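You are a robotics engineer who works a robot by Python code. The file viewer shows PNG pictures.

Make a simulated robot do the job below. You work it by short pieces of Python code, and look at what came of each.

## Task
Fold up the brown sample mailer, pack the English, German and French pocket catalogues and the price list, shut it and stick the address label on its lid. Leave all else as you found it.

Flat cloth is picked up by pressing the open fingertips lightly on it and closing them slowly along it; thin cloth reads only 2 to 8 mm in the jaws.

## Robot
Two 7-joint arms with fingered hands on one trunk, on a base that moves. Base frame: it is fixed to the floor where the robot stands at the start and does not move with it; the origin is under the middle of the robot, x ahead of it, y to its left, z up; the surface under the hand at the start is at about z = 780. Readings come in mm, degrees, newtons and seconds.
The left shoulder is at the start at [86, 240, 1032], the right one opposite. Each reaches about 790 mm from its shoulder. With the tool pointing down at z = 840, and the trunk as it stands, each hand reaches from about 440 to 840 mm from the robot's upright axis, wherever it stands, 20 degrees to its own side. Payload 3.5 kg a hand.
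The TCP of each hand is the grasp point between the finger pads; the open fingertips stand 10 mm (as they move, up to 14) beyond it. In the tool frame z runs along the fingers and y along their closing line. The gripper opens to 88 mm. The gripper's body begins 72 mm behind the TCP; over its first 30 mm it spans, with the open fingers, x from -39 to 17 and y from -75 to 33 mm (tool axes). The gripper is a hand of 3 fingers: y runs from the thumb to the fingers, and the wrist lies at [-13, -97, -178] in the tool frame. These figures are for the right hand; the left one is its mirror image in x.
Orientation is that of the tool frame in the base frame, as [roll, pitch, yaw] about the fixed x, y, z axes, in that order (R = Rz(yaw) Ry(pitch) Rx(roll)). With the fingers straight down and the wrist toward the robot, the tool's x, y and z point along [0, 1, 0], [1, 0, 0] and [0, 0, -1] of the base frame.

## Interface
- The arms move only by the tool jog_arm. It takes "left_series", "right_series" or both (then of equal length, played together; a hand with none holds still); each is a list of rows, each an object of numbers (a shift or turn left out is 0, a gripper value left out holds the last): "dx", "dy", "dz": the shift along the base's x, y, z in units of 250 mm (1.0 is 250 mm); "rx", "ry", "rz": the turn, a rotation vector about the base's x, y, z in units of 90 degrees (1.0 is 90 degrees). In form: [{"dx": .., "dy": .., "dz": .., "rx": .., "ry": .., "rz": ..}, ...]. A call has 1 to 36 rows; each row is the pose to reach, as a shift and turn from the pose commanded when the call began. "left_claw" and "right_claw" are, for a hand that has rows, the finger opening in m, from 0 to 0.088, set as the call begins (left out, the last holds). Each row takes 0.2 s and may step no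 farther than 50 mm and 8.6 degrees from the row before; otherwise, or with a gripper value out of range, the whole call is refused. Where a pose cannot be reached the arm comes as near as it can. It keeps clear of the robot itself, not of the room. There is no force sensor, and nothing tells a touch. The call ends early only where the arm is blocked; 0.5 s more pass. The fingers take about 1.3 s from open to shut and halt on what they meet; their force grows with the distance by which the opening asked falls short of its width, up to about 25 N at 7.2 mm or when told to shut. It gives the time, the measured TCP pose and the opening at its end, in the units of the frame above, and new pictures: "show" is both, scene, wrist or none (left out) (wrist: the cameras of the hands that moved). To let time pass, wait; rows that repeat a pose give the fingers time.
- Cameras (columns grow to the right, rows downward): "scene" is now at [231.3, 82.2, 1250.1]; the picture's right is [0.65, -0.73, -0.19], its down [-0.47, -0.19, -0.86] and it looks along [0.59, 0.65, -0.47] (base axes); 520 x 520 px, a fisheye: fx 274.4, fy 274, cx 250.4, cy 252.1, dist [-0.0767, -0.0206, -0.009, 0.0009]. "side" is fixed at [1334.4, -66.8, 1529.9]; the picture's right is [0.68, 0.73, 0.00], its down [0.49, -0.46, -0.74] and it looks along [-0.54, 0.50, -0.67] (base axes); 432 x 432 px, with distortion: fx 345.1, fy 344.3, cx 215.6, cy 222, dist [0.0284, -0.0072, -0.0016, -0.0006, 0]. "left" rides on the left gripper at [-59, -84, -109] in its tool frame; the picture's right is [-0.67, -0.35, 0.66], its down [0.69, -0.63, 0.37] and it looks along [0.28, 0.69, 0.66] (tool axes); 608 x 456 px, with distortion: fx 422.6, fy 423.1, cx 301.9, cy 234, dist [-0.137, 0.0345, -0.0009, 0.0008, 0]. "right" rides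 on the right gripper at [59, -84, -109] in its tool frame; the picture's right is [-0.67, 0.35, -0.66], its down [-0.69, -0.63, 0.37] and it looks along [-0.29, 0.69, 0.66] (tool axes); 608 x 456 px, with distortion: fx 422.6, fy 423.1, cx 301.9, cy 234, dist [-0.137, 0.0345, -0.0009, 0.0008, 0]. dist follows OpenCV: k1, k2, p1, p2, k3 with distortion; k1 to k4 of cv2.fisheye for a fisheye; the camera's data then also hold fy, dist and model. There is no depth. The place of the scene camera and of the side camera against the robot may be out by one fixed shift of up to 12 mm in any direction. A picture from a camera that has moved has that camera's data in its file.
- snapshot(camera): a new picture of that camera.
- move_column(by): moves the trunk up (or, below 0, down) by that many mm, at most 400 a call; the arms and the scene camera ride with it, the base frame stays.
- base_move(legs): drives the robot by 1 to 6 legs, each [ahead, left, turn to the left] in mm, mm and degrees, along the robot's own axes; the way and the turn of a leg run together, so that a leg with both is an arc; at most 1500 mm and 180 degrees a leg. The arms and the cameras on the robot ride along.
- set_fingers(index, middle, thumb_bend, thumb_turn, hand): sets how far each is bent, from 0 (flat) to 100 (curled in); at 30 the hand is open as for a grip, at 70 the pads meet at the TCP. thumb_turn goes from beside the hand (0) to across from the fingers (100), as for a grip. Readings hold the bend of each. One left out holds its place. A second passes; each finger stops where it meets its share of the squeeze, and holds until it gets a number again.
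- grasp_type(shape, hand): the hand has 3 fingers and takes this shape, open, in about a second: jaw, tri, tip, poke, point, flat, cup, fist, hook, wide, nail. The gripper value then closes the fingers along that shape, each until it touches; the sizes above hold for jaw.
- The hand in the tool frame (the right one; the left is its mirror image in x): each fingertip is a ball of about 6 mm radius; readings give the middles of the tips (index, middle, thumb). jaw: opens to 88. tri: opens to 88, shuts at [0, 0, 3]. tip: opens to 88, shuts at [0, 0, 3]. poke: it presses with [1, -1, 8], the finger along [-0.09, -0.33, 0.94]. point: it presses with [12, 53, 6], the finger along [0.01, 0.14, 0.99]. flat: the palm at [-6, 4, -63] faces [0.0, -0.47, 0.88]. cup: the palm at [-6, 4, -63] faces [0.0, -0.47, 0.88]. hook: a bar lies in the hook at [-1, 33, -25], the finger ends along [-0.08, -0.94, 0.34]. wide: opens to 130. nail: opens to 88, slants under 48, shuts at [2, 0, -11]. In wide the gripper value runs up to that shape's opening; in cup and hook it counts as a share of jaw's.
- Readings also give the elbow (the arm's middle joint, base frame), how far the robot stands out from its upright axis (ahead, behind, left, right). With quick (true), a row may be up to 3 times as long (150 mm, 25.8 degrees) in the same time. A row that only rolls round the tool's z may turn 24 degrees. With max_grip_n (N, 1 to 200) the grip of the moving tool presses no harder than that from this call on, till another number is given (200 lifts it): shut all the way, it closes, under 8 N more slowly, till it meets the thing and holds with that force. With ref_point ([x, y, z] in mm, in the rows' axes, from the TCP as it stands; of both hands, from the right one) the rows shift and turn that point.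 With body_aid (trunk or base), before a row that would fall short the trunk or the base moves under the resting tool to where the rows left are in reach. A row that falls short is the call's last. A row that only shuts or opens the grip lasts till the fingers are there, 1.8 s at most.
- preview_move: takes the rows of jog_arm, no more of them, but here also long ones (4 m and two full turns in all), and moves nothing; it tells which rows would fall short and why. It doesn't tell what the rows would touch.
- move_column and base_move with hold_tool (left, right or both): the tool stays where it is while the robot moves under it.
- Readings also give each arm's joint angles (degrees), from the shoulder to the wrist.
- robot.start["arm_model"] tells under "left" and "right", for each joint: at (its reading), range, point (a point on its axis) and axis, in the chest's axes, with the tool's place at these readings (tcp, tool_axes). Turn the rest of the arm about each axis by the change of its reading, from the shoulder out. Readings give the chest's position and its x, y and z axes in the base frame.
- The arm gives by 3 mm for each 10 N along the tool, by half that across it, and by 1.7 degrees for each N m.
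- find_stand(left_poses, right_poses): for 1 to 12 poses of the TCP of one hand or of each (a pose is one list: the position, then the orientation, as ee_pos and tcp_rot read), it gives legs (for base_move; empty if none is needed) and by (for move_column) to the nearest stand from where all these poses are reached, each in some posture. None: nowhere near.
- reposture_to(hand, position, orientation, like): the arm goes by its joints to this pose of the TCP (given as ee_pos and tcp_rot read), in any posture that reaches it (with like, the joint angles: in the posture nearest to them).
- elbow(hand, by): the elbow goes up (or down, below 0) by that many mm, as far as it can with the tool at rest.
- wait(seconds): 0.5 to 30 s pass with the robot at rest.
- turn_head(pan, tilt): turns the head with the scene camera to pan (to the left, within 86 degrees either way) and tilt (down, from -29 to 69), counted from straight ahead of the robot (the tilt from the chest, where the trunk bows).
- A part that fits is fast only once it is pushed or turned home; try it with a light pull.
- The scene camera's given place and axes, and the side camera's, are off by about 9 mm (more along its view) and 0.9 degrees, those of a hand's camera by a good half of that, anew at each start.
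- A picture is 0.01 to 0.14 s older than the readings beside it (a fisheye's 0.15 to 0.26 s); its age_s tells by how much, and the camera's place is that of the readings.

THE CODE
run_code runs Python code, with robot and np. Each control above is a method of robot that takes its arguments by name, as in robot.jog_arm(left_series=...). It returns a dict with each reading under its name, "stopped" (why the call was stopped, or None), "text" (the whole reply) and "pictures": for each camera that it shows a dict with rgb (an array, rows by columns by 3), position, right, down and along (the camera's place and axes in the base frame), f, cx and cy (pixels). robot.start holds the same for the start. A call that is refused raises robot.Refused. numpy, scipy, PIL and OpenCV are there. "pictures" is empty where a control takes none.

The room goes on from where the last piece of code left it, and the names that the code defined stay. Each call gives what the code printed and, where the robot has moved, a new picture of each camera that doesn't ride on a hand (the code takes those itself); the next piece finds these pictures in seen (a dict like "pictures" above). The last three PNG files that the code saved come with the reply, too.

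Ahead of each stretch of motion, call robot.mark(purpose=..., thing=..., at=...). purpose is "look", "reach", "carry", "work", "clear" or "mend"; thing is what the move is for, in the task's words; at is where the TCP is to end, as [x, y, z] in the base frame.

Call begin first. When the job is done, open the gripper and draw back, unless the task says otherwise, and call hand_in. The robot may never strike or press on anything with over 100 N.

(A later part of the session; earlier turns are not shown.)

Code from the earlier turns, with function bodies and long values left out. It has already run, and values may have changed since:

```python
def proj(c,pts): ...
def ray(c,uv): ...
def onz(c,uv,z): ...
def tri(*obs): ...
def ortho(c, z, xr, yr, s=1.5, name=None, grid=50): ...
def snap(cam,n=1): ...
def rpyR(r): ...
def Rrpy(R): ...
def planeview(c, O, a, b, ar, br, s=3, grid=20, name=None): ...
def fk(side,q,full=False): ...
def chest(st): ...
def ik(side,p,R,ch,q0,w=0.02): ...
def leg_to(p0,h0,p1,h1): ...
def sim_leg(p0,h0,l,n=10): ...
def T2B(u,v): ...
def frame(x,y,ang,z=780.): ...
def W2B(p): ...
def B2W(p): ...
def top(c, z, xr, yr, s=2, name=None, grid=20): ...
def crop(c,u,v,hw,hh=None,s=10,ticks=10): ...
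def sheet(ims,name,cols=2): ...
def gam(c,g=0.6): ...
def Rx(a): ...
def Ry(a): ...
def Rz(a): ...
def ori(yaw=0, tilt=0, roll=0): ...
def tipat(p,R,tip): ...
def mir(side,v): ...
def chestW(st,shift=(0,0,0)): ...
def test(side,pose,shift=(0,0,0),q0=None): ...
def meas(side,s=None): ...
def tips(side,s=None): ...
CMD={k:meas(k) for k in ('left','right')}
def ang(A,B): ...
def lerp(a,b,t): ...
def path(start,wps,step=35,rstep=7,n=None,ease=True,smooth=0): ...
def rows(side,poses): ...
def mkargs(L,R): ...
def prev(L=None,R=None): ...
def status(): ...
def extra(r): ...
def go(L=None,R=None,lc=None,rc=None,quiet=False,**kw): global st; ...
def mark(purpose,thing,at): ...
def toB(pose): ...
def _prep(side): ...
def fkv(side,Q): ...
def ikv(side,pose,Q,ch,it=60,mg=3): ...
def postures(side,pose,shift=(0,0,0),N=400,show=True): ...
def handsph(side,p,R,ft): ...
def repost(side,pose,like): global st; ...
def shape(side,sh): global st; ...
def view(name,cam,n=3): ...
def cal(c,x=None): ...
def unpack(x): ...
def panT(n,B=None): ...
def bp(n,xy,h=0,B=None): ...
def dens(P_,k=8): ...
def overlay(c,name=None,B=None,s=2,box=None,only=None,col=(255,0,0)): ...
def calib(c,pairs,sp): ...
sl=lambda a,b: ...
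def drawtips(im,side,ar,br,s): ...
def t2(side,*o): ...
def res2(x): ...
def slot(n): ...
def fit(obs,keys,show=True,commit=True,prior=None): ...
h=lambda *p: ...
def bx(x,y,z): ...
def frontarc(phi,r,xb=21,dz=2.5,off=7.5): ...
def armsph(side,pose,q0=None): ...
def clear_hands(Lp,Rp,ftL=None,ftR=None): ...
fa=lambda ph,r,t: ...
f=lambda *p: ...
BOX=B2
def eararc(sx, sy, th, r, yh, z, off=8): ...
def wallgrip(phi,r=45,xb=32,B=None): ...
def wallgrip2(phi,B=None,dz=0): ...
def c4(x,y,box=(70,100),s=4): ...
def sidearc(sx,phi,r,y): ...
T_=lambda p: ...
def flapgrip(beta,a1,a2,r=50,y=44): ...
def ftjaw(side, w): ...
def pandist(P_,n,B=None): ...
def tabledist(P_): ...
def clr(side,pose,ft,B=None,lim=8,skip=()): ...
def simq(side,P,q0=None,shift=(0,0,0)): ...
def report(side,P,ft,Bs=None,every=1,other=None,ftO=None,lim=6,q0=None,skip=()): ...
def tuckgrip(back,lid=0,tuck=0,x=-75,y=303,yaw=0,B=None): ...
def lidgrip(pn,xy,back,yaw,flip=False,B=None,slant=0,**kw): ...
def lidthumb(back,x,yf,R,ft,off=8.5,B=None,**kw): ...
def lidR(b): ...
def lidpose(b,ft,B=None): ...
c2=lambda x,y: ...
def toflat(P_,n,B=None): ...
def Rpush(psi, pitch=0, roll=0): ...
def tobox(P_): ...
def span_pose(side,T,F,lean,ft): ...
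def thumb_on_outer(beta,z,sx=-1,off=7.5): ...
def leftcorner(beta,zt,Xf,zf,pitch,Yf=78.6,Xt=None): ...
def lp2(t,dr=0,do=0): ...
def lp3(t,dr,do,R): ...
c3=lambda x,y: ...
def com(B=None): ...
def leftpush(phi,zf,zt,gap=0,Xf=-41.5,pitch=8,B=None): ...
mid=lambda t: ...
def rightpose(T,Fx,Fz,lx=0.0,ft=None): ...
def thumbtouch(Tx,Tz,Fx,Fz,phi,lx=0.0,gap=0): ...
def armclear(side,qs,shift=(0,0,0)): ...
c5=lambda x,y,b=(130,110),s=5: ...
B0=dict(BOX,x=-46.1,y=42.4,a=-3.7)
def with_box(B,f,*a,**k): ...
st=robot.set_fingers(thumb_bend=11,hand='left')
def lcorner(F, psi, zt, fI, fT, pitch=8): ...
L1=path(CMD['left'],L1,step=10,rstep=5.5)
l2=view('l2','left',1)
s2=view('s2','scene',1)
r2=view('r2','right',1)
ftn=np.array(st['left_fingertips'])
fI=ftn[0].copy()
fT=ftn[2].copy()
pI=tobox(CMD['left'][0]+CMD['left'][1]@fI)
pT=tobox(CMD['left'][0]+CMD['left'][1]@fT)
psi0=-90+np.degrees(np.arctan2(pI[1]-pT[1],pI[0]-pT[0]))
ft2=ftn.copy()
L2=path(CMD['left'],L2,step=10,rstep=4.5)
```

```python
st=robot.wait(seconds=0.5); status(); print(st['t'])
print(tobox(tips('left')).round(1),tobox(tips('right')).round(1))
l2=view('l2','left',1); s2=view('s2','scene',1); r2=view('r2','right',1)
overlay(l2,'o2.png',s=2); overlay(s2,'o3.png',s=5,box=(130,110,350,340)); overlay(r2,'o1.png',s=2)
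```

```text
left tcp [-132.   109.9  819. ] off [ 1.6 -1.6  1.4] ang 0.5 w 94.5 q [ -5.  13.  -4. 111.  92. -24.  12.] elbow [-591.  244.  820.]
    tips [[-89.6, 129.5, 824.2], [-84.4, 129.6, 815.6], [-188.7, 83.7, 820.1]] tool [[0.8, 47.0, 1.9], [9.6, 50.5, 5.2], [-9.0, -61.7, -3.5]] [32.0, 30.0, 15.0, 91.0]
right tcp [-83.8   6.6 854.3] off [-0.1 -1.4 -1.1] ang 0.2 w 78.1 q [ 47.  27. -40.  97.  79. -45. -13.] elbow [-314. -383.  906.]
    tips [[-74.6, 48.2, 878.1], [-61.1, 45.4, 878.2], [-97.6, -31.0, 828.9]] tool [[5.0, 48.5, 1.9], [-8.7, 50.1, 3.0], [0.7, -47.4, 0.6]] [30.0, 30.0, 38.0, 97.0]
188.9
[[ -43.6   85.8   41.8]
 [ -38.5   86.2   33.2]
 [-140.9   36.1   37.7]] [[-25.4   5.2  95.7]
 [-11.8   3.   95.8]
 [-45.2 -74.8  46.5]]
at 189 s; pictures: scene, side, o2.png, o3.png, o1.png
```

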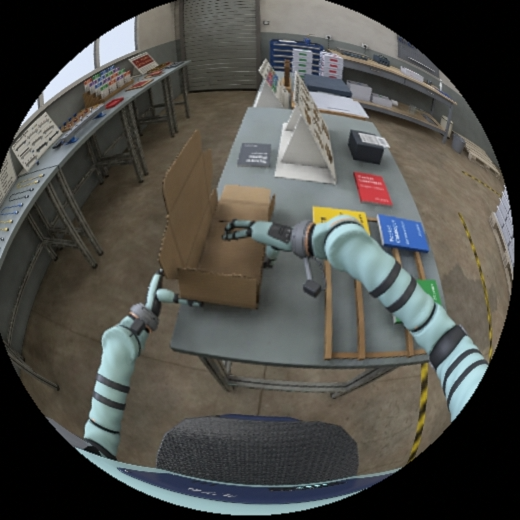

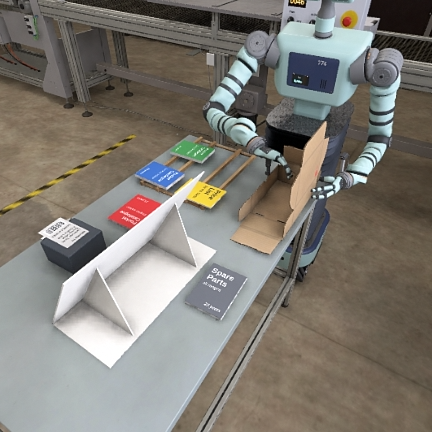

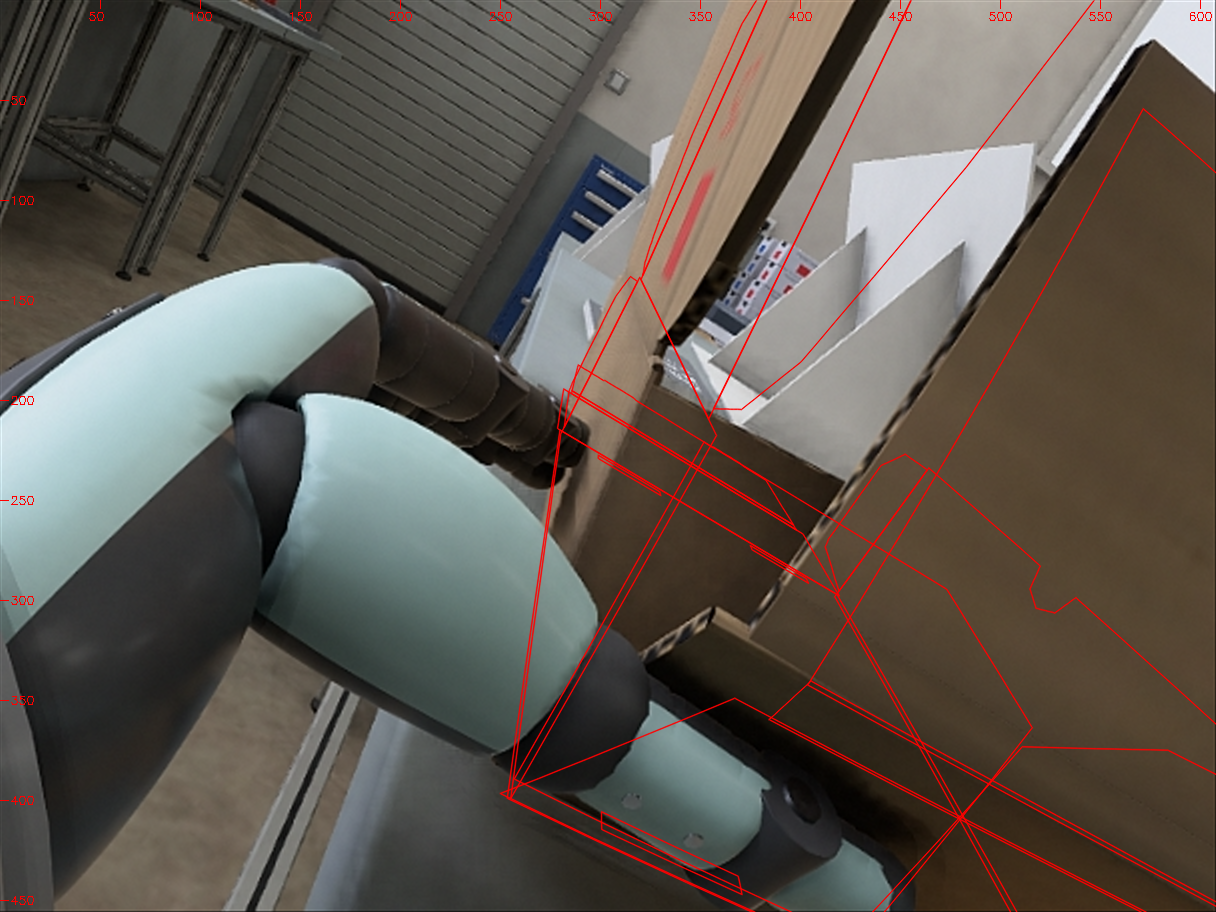

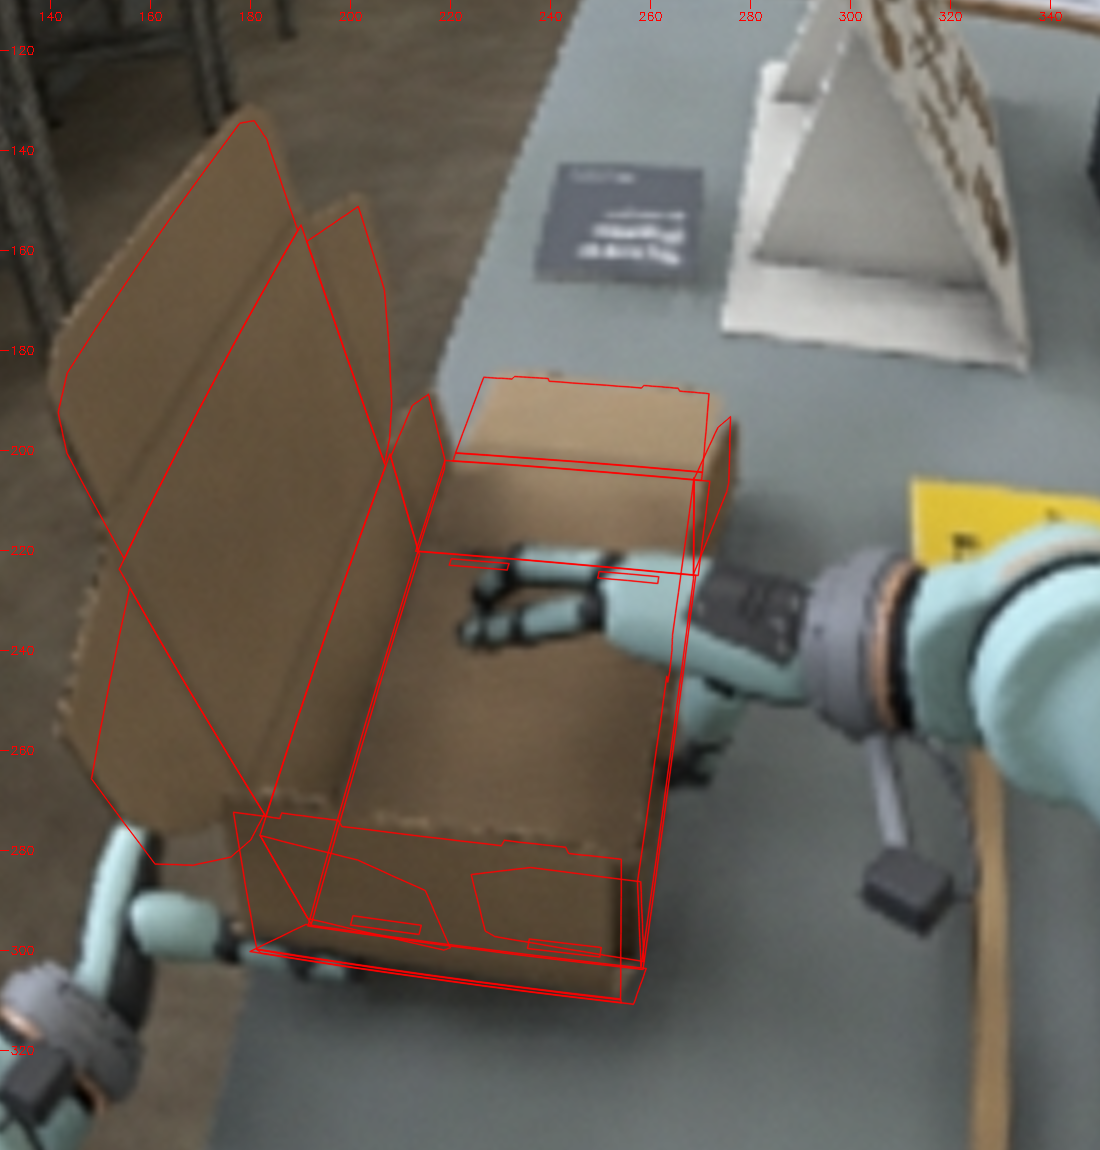

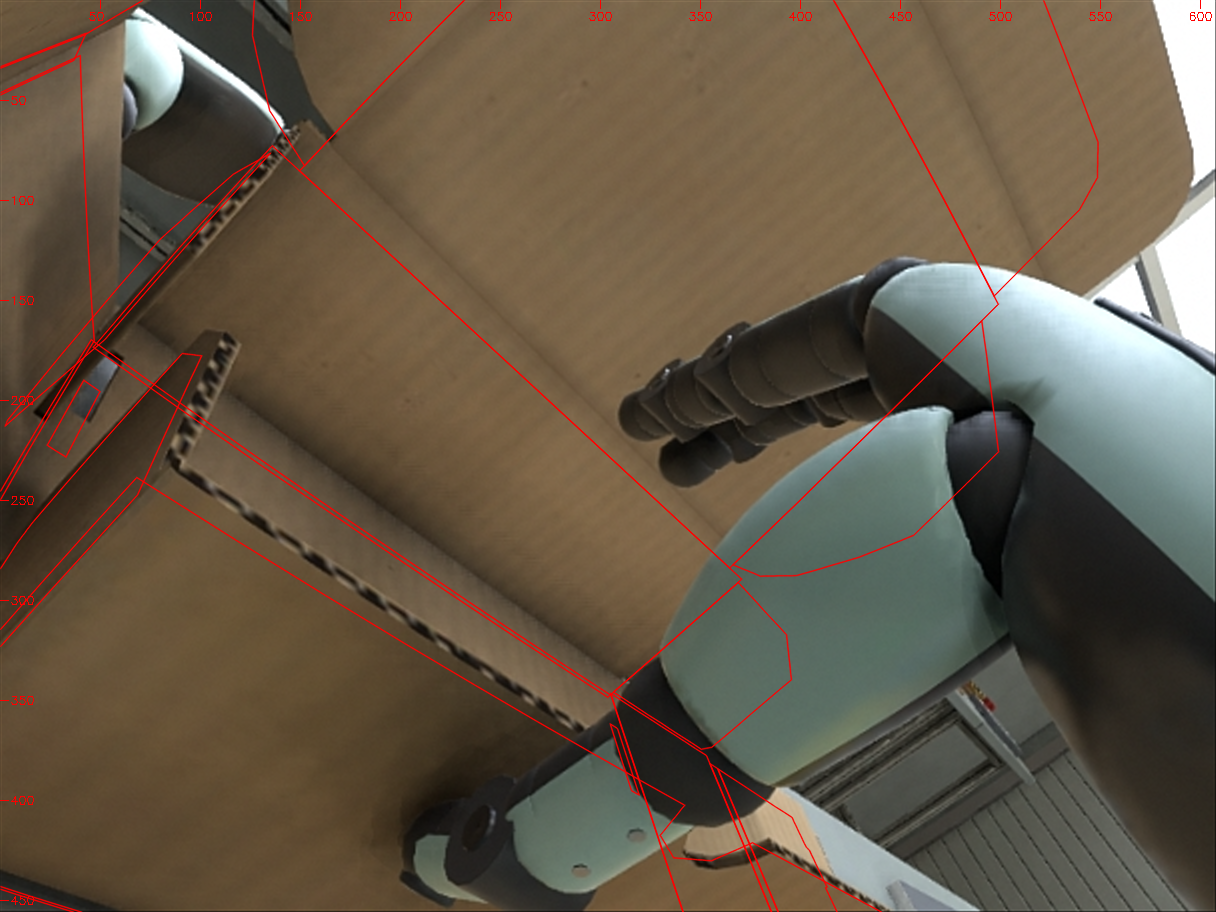

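```python
BOX.update(x=-46.6,y=42.4,a=-3.6,pitch=0,dz=0)
fI=np.array([-2.5,43.5,3.]); fT=np.array([0,-45,1.5])
pI=tobox(CMD['left'][0]+CMD['left'][1]@fI); pT=tobox(CMD['left'][0]+CMD['left'][1]@fT)
psi0=-90+np.degrees(np.arctan2(pI[1]-pT[1],pI[0]-pT[0])); print(pI,pT,psi0)
FI=np.array([-50.5,79.7,42.]); S=np.linalg.norm(fI-fT); psi1=-np.degrees(np.arcsin((FI[0]+119.3)/np.sqrt(S*S-9**2))); print(psi1)
L2=[lcorner(pI+(FI-pI)*t,psi0+(psi1-psi0)*u,pT[2]+(51-pT[2])*v,fI,fT,8) for t,u,v in ((0.15,0.1,0.3),(0.4,0.35,0.62),(0.7,0.68,0.88),(1,1,1))]
print([tobox(p+R@fT).round().tolist() for p,R in L2])
ft2=np.array([fI,[9,44.5,3],fT]); print(clr('left',L2[-1],ft2,dict(BOX,outN=89,back=88,lid=-1),8))
L2=path(CMD['left'],L2,step=10,rstep=4.5); print(len(L2))
r=robot.preview_move(**mkargs(L2,None)); print(r['text'][:100])
if r['text'].startswith('every'):
    mark('work','near side wall of the mailer',L2[-1][0]); go(L=L2,lc=78)
    BOX.update(outN=88,back=88,lid=-1,ebN=89,inN=25)
    print(tobox(tips('left')).round(1),tobox(tips('right')).round(1))
    l2=view('l2','left',1); s2=view('s2','scene',1); r2=view('r2','right',1)
    overlay(l2,'o2.png',s=2); overlay(s2,'o3.png',s=5,box=(130,110,350,340)); overlay(r2,'o1.png',s=2)
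```

```text
[-52.6  82.2  43.1] [-129.    39.8   29. ] -60.97555448372734
-51.354459728510335
[[-129.0, 38.0, 36.0], [-127.0, 34.0, 43.0], [-123.0, 29.0, 48.0], [-119.0, 25.0, 51.0]]
['back:i_tip:-0', 'ebN:t_tip:-3', 'outN:t_tip:1']
6
every row is in reach
left fingertips at the last pose, as now bent (base frame): [[880.0, 811.0, 83
  >> left joints allow a turn about the tool's z of: [300.0, -10.0]
left tcp [-128.5  100.6  828.7] off [ 0.5 -1.6  0.8] ang 0.3 w 80.0 q [ -7.  -2.  -1. 120.  48. -37.  61.] elbow [-596.  173.  812.]
    tips [[-91.7, 120.1, 828.2], [-92.5, 124.4, 813.4], [-161.9, 72.3, 832.7]] tool [[-5.5, 40.9, 5.5], [9.4, 44.7, 3.7], [1.1, -43.8, 3.0]] [36.0, 35.0, 34.0, 98.0]
right tcp [-83.5   5.9 854.5] off [ 0.2 -2.1 -0.9] ang 0.2 w 78.1 q [ 47.  28. -40.  97.  80. -45. -13.] elbow [-312. -385.  905.]
    tips [[-74.4, 47.5, 878.3], [-60.8, 44.7, 878.4], [-96.2, -32.8, 829.8]] tool [[5.0, 48.5, 1.9], [-8.7, 50.1, 3.0], [-0.7, -47.6, -0.3]] [30.0, 30.0, 38.0, 98.0]
[[ -49.9   74.7   45.8]
 [ -50.9   78.9   31. ]
 [-117.    22.6   50.3]] [[-28.    3.3  95.9]
 [-14.3   1.4  96. ]
 [-44.8 -78.1  47.4]]
at 194 s; pictures: scene, side, o2.png, o3.png, o1.png
```

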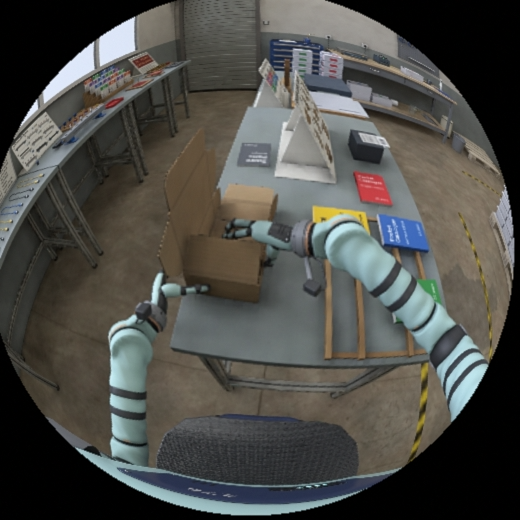

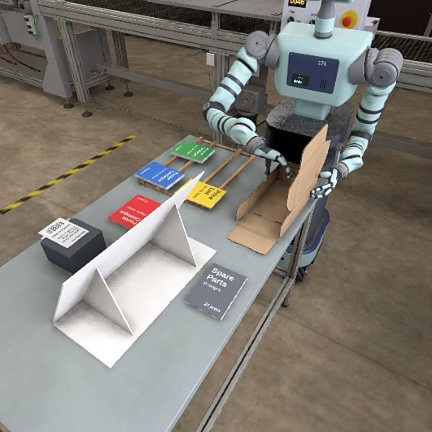

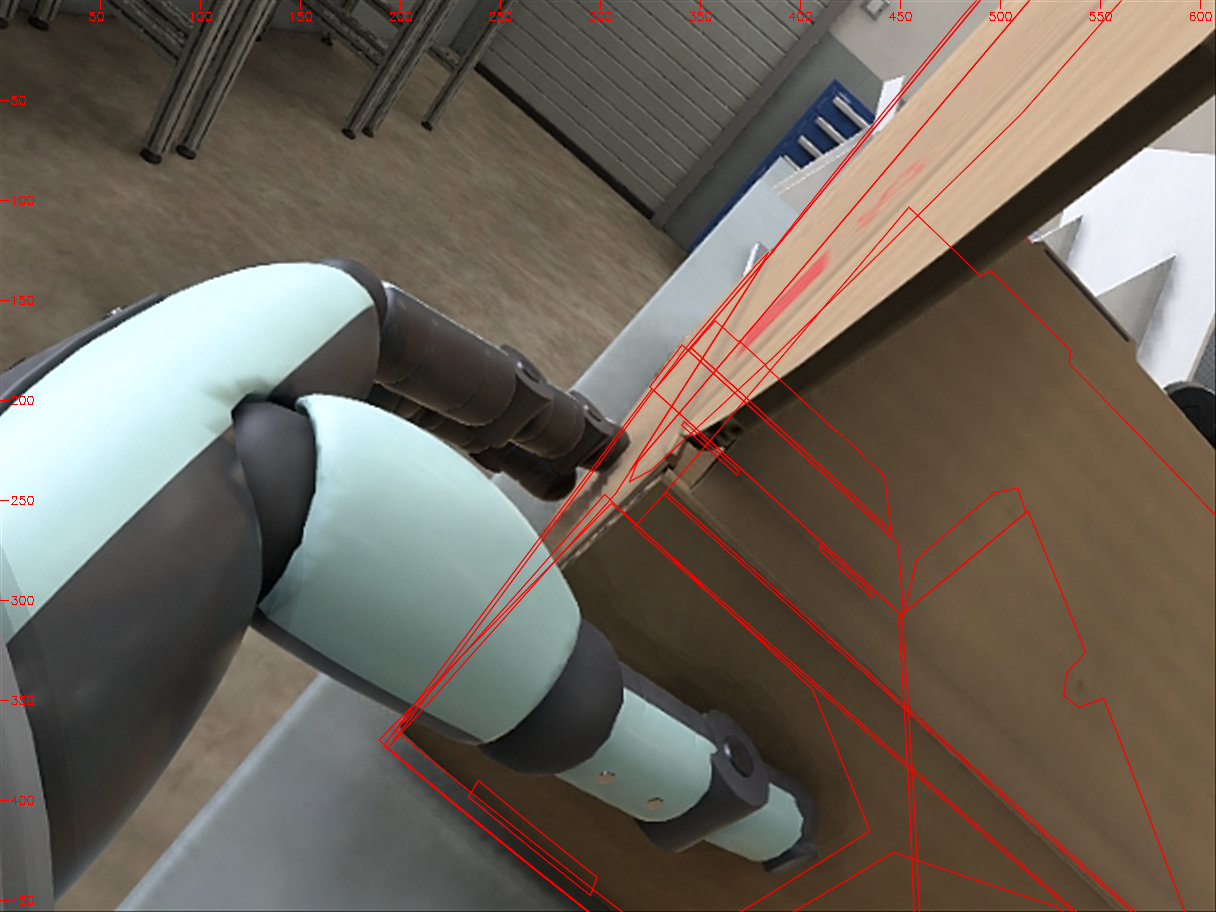

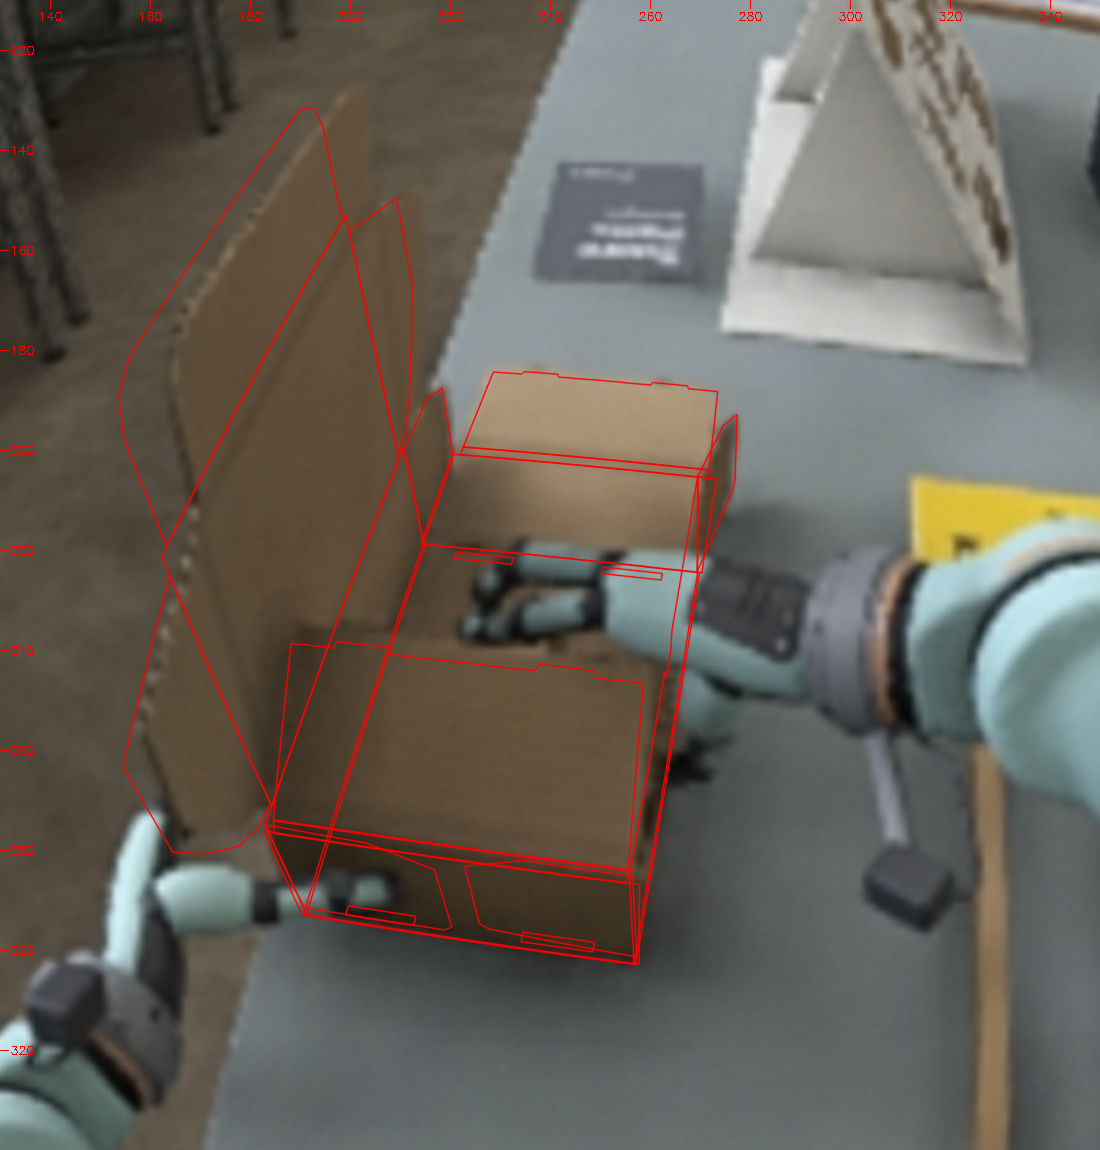

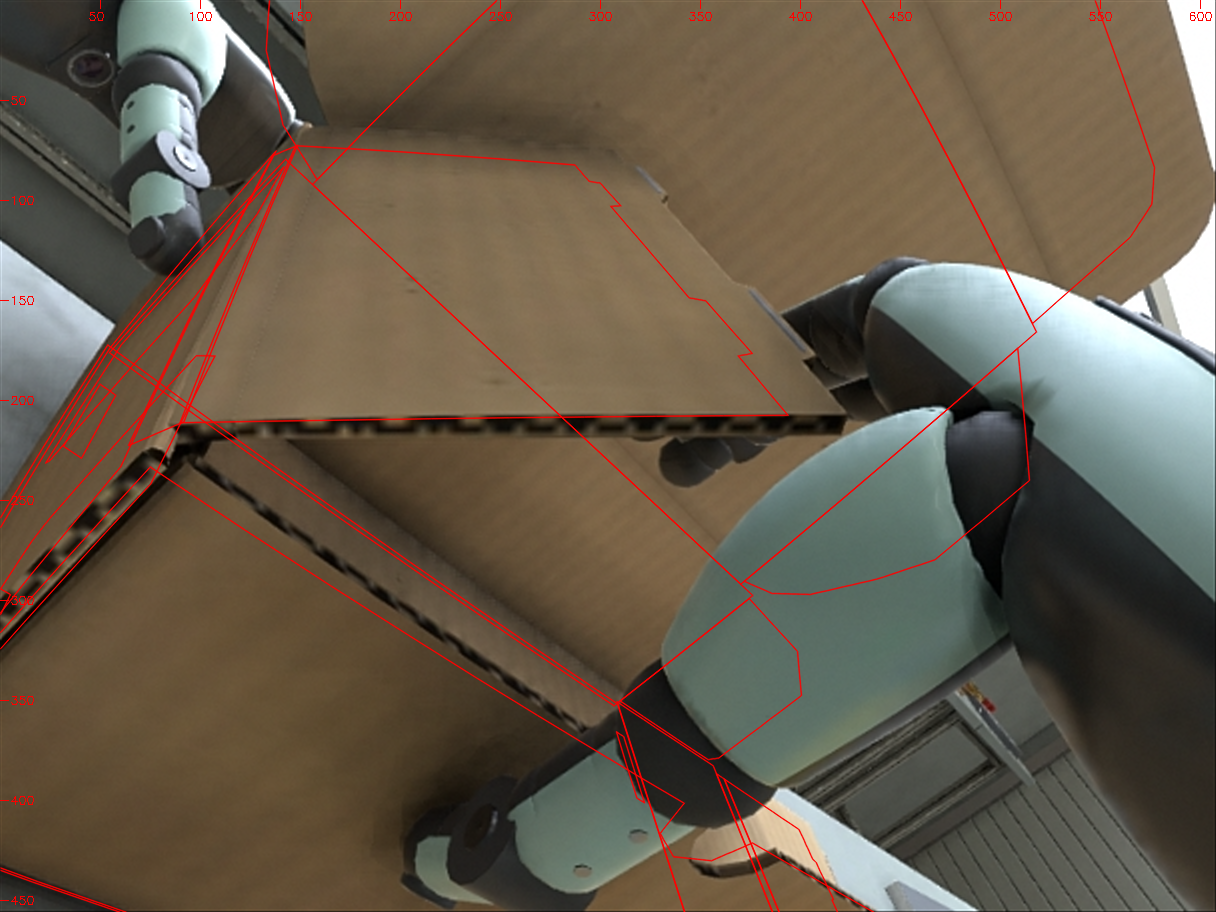

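```python
fit([(s2,('lid',(-99.5,280.8)),c5(195,505)),(s2,('dF',(160,252)),c5(420,186)),(s2,('dN',(-160,252)),c5(143,738)),
     (s2,('outF',(179.7,72.5)),c5(452,457)),(s2,('inF',(254.2,-66)),c5(718,389)),(s2,('inF',(254.2,66)),c5(493,372)),(s2,('base',(-109.7,-72)),c5(640,956)),(s2,('base',(-109.7,72)),c5(308,902)),
     (s2,('inN',(-254.2,66)),c5(303,623)),(r2,('inN',(-254.2,-66)),h(843,432)),(r2,('inN',(-254.2,66)),h(617,160)),(r2,('base',(-109.7,72.5)),h(112,322)),
     (l2,('outN',(-179.7,72.5)),h(672,473)),(l2,('base',(-109.7,72.5)),h(400,735)),(l2,('lid',(-99.5,141.3)),h(690,436)),
     (r2,('outN',(-179.7,-72.5)),h(163,462)),(r2,('front',(-108.2,-140.5)),h(195,455))],['x','y','a','back','lid','front','outN','inN','pitch','roll','dz'])
print('tip',tobox(bp('inN',[(-256.7,-38),(-254.2,0)],-2)).round(1)); print(tobox(bp('base',[(-109.7,-71),(-109.7,71),(109.7,0)],0)).round(1))
overlay(r2,'o1.png',s=2); overlay(l2,'o2.png',s=2)
fRn=np.array(st['right_fingertips']); fRn[2]=[0,-47.8,0.3]
T0=tobox(CMD['right'][0]+CMD['right'][1]@fRn[2]); print(T0)
def rp(Fx,Fz,dT=(0,0,0),lx=0): return rightpose(T0+np.array(dT,float),Fx,Fz,lx,ft=fRn)
print(ang(rp(-21,97)[1],CMD['right'][1]))
kD=[rp(-20,120,(0,0,1)),rp(-28,134,(0,0,3)),rp(-44,136,(0,0,3)),rp(-58,133,(0,0,3)),rp(-61,118,(0,0,2)),rp(-61,98,(0,0,0)),rp(-59,80,(0,0,-2))]
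RD=path(CMD['right'],kD,step=14,rstep=6.5); print(len(RD))
qs=simq('right',RD); ac=armclear('right',qs)
for p,q_,a_ in zip(RD,qs,ac):
    F=tobox(p[0]+p[1]@fRn[1]); c,r_=handsph('right',*p,fRn)
    print(F.round(),clr('right',p,fRn,BOX,6,skip=('front',)),q_[0].round(),'%.0f'%q_[1],a_,'low',(c[[0,1,6],2]-r_[[0,1,6]]).min().round())
r=robot.preview_move(**mkargs(None,RD)); print(r['text'][:300])
```

```text
{'x': -48.2, 'y': 41.3, 'a': -3.3, 'back': 87.7, 'lid': 1.1, 'front': 92.7, 'outN': 88.2, 'inN': 24.3, 'pitch': 2.5, 'roll': 1.4, 'dz': 2.6} resid [[-0.4, 3.5], [-0.8, 2.1], [0.6, -1.1], [0.0, 0.8], [-0.4, 3.4], [-0.1, 2.2], [0.2, 1.1], [-1.6, 1.3], [-0.3, 0.4], [0.6, 0.0], [-4.5, -0.5], [4.8, -2.1], [1.8, -0.0], [2.9, -2.8], [-2.6, 3.1], [1.0, 0.1], [-1.1, -0.3]]
tip [[-53.6 -41.1 128.3]
 [-55.5  -3.  127.6]]
[[-109.7  -71.     5.6]
 [-109.5   71.     9.1]
 [ 109.6   -0.    -2.2]]
[-44.7 -74.2  47.6]
0.925885615063988
17
[-13.   1. 101.] ['inN:thenar:6'] [ 45.  27. -39.  97.  80. -42. -16.] 0 36.0 low 871.0
[-13.  -6. 110.] [] [ 41.  26. -37.  98.  81. -36. -24.] 0 31.0 low 860.0
[-13. -13. 119.] [] [ 37.  26. -35.  99.  87. -29. -34.] 0 25.0 low 848.0
[-17. -20. 126.] [] [ 34.  24. -33.  97. 103. -28. -54.] 0 17.0 low 836.0
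[-21. -28. 134.] [] [ 30.  19. -27.  94. 117. -35. -69.] 0 7.0 low 824.0
[-26. -28. 135.] [] [ 32.  18. -25.  90. 127. -44. -72.] 0 3.0 low 821.0
[-31. -27. 136.] ['inN:i_tip:5'] [ 35.  18. -24.  85. 134. -54. -73.] 0 4.0 low 819.0
[-37. -27. 137.] ['inN:i_tip:2'] [ 38.  18. -24.  79. 142. -63. -73.] 0 9.0 low 817.0
[-42. -25. 135.] ['inN:i_tip:1'] [ 42.  18. -26.  74. 147. -71. -71.] 0 16.0 low 820.0
[-48. -23. 134.] ['inN:i_tip:2'] [ 47.  18. -28.  68. 151. -80. -69.] 0 24.0 low 823.0
[-52. -18. 131.] ['inN:m_tip:-1'] [ 50.  19. -30.  66. 152. -83. -66.] 0 34.0 low 830.0
[-54. -10. 123.] ['inN:m_tip:-4'] [ 51.  21. -33.  70. 146. -78. -63.] 0 45.0 low 843.0
[-55.  -2. 115.] ['inN:i_tip:-6'] [ 53.  23. -36.  73. 139. -73. -59.] 0 54.0 low 855.0
[-55.   4. 106.] ['inN:i4:-8'] [ 55.  25. -39.  76. 133. -69. -54.] 0 64.0 low 867.0
[-54.  11.  96.] ['inN:i3:-8'] [ 58.  26. -43.  78. 127. -66. -48.] 0 77.0 low 877.0
[-53.  15.  85.] ['inN:i_pip:-9'] [ 61.  28. -47.  80. 121. -64. -42.] 0 90.0 low 886.0
[-52.  18.  80.] ['inN:i_pip:-7'] [ 62.  28. -50.  81. 118. -63. -38.] 0 98.0 low 891.0
every row is in reach
right fingertips at the last pose, as now bent (base frame): [[821.0, 809.0, 863.0], [828.0, 797.0, 862.0], [740.0, 769.0, 828.0]]
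at 196 s; pictures: scene, side, o1.png, o2.png
```

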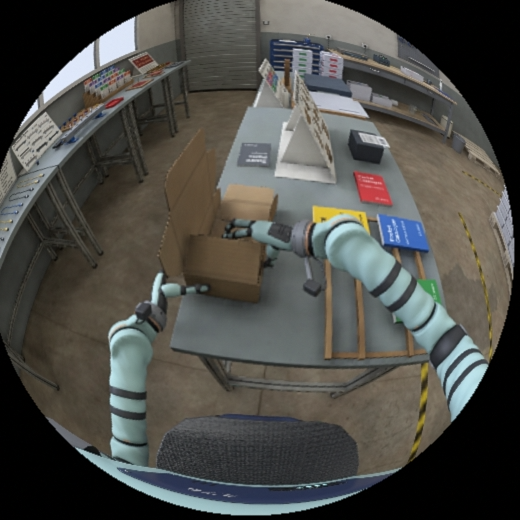

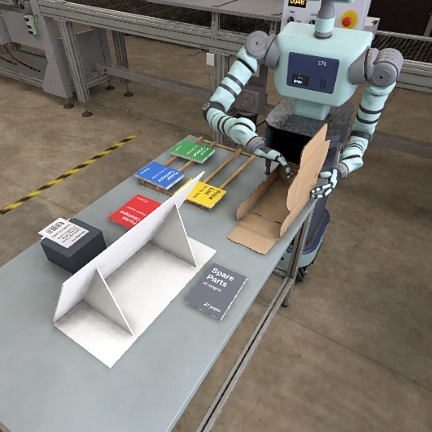

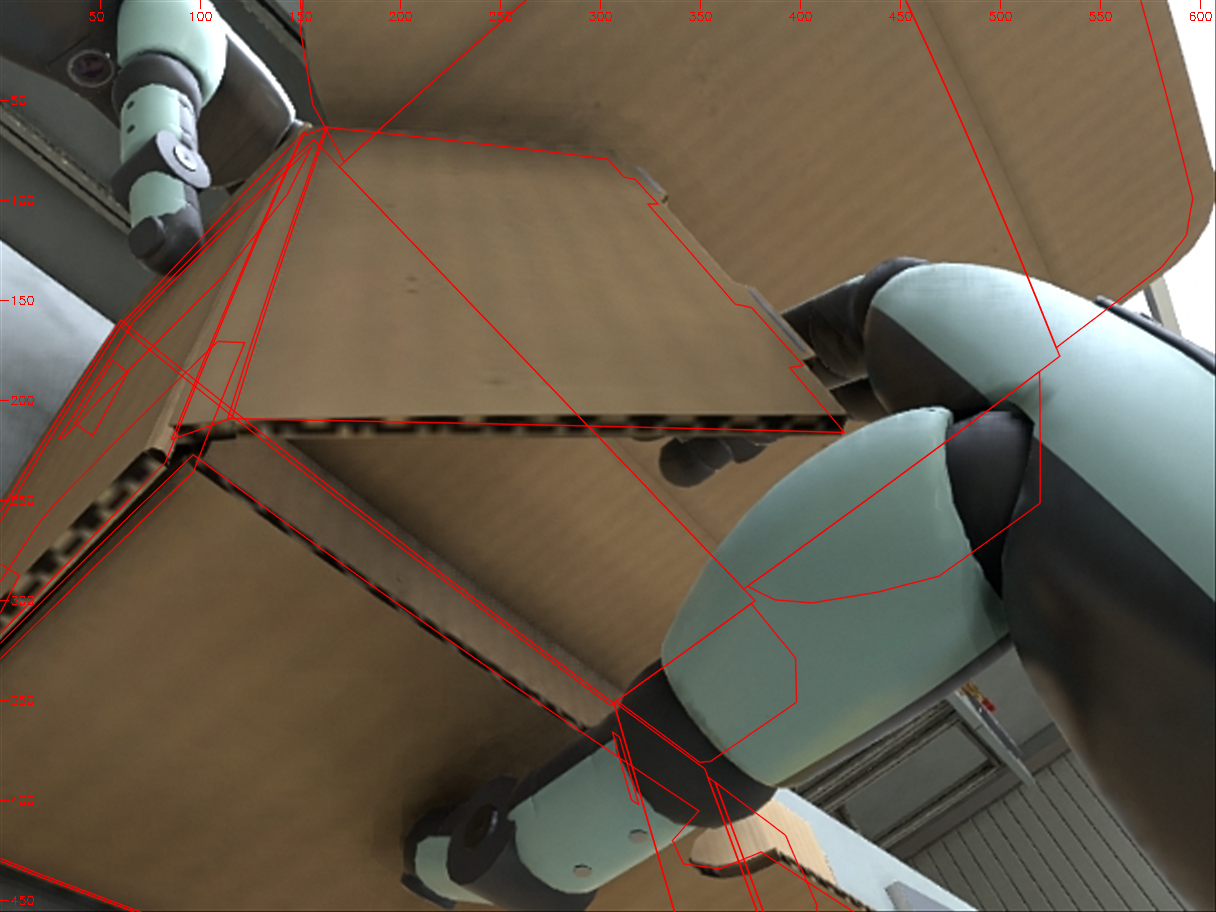

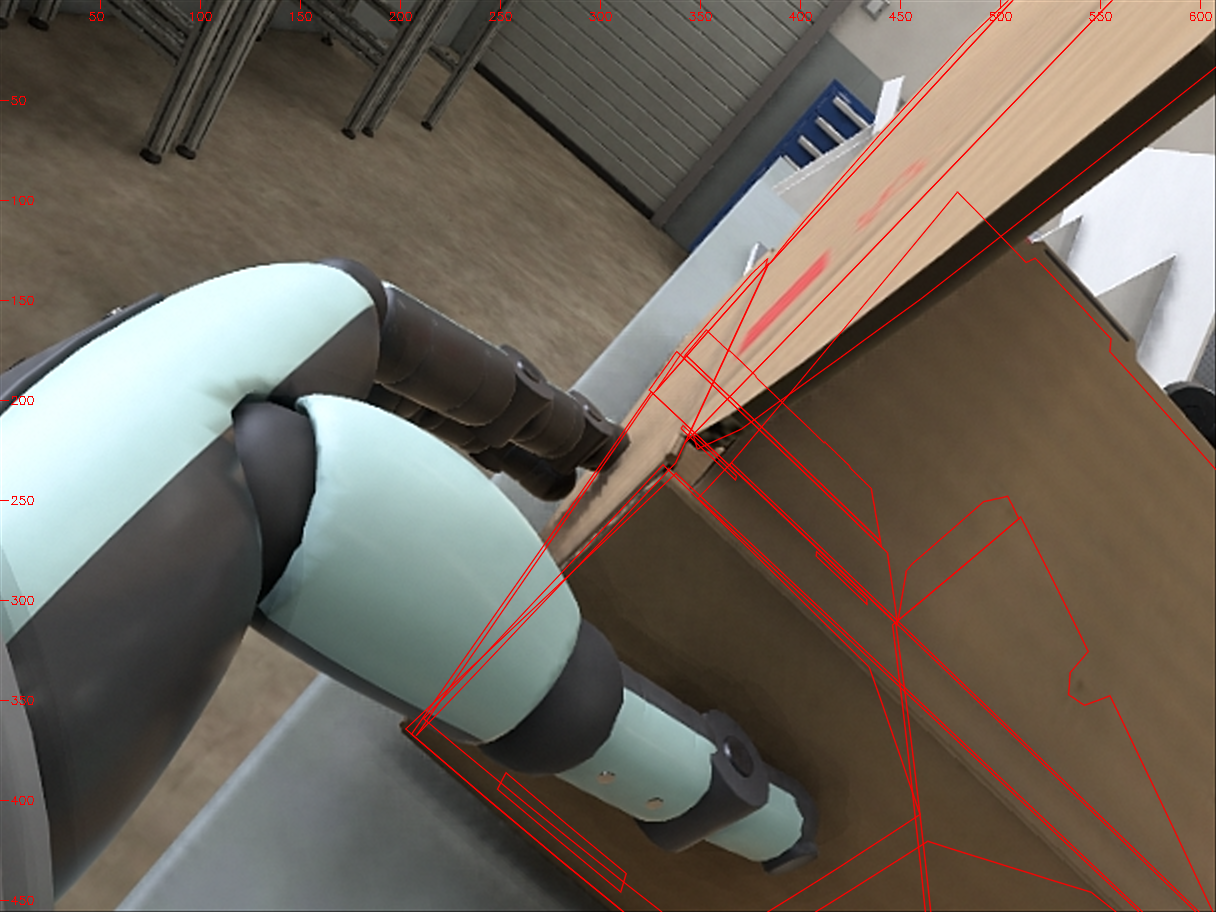

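```python
kD=[rp(-20,117,(0,0,2)),rp(-28,132,(0,0,5)),rp(-44,136,(0,0,6)),rp(-62,133,(0,0,6)),rp(-65,116,(0,0,4)),rp(-64,96,(0,-0.5,1)),rp(-60,73,(0,-2.5,-2))]
RD=path(CMD['right'],kD,step=14,rstep=6.5)
c0=CMD['left']; LD=[(c0[0]+np.array([0,1.5,-7])*min(1,(i+1)/4),c0[1]) for i in range(len(RD))]
qs=simq('right',RD); print(len(RD),armclear('right',qs))
r=robot.preview_move(**mkargs(LD,RD)); print(r['text'][:100])
if r['text'].startswith('every'):
    mark('work','inner side wall of the mailer',RD[-1][0]); go(L=LD,R=RD)
    BOX.update(pitch=0,roll=0,dz=0,outN=90,spN=48,inN=47,back=89)
    print(tobox(tips('left')).round(1),tobox(tips('right')).round(1))
    l2=view('l2','left',1); s2=view('s2','scene',1); r2=view('r2','right',1)
    overlay(l2,'o2.png',s=2); overlay(s2,'o3.png',s=5,box=(130,110,350,340)); overlay(r2,'o1.png',s=2)
```

```text
17 [ 36.  31.  26.  19.  12.  13.  13.  20.  31.  39.  50.  58.  66.  76.  88. 101. 107.]
every row is in reach
left fingertips at the last pose, as now bent (base frame): [[886.0, 809.0, 82
  >> left joints allow a turn about the tool's z of: [300.0, -80.0]
  >> right joints allow a turn about the tool's z of: [140.0, -200.0]
left tcp [-131.4  103.1  820.8] off [-2.4 -0.5 -0.1] ang 0.4 w 81.8 q [ -7.   5.  -5. 119.  42. -30.  68.] elbow [-601.  208.  815.]
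    tips [[-95.2, 122.7, 817.8], [-96.2, 125.5, 806.9], [-170.1, 72.3, 823.2]] tool [[-2.8, 40.8, 5.3], [8.2, 43.0, 4.0], [3.3, -49.4, 2.4]] [35.0, 36.0, 23.0, 98.0]
right tcp [-100.7   10.8  844.3] off [ 2.3 -1.6  1.5] ang 0.7 w 76.0 q [ 62.  27. -47.  82. 113. -69. -32.] elbow [-258. -354.  961.]
    tips [[-113.4, 57.6, 857.3], [-96.1, 58.8, 855.3], [-95.8, -33.6, 830.0]] tool [[7.1, 49.6, 2.4], [-10.2, 48.2, 4.2], [0.3, -46.9, -0.2]] [31.0, 31.0, 38.0, 98.0]
[[ -51.5   78.6   35.4]
 [ -52.7   81.4   24.5]
 [-123.5   24.    40.8]] [[-66.   12.5  74.9]
 [-48.8  14.7  72.9]
 [-43.2 -77.5  47.6]]
at 202 s; pictures: scene, side, o2.png, o3.png, o1.png
```

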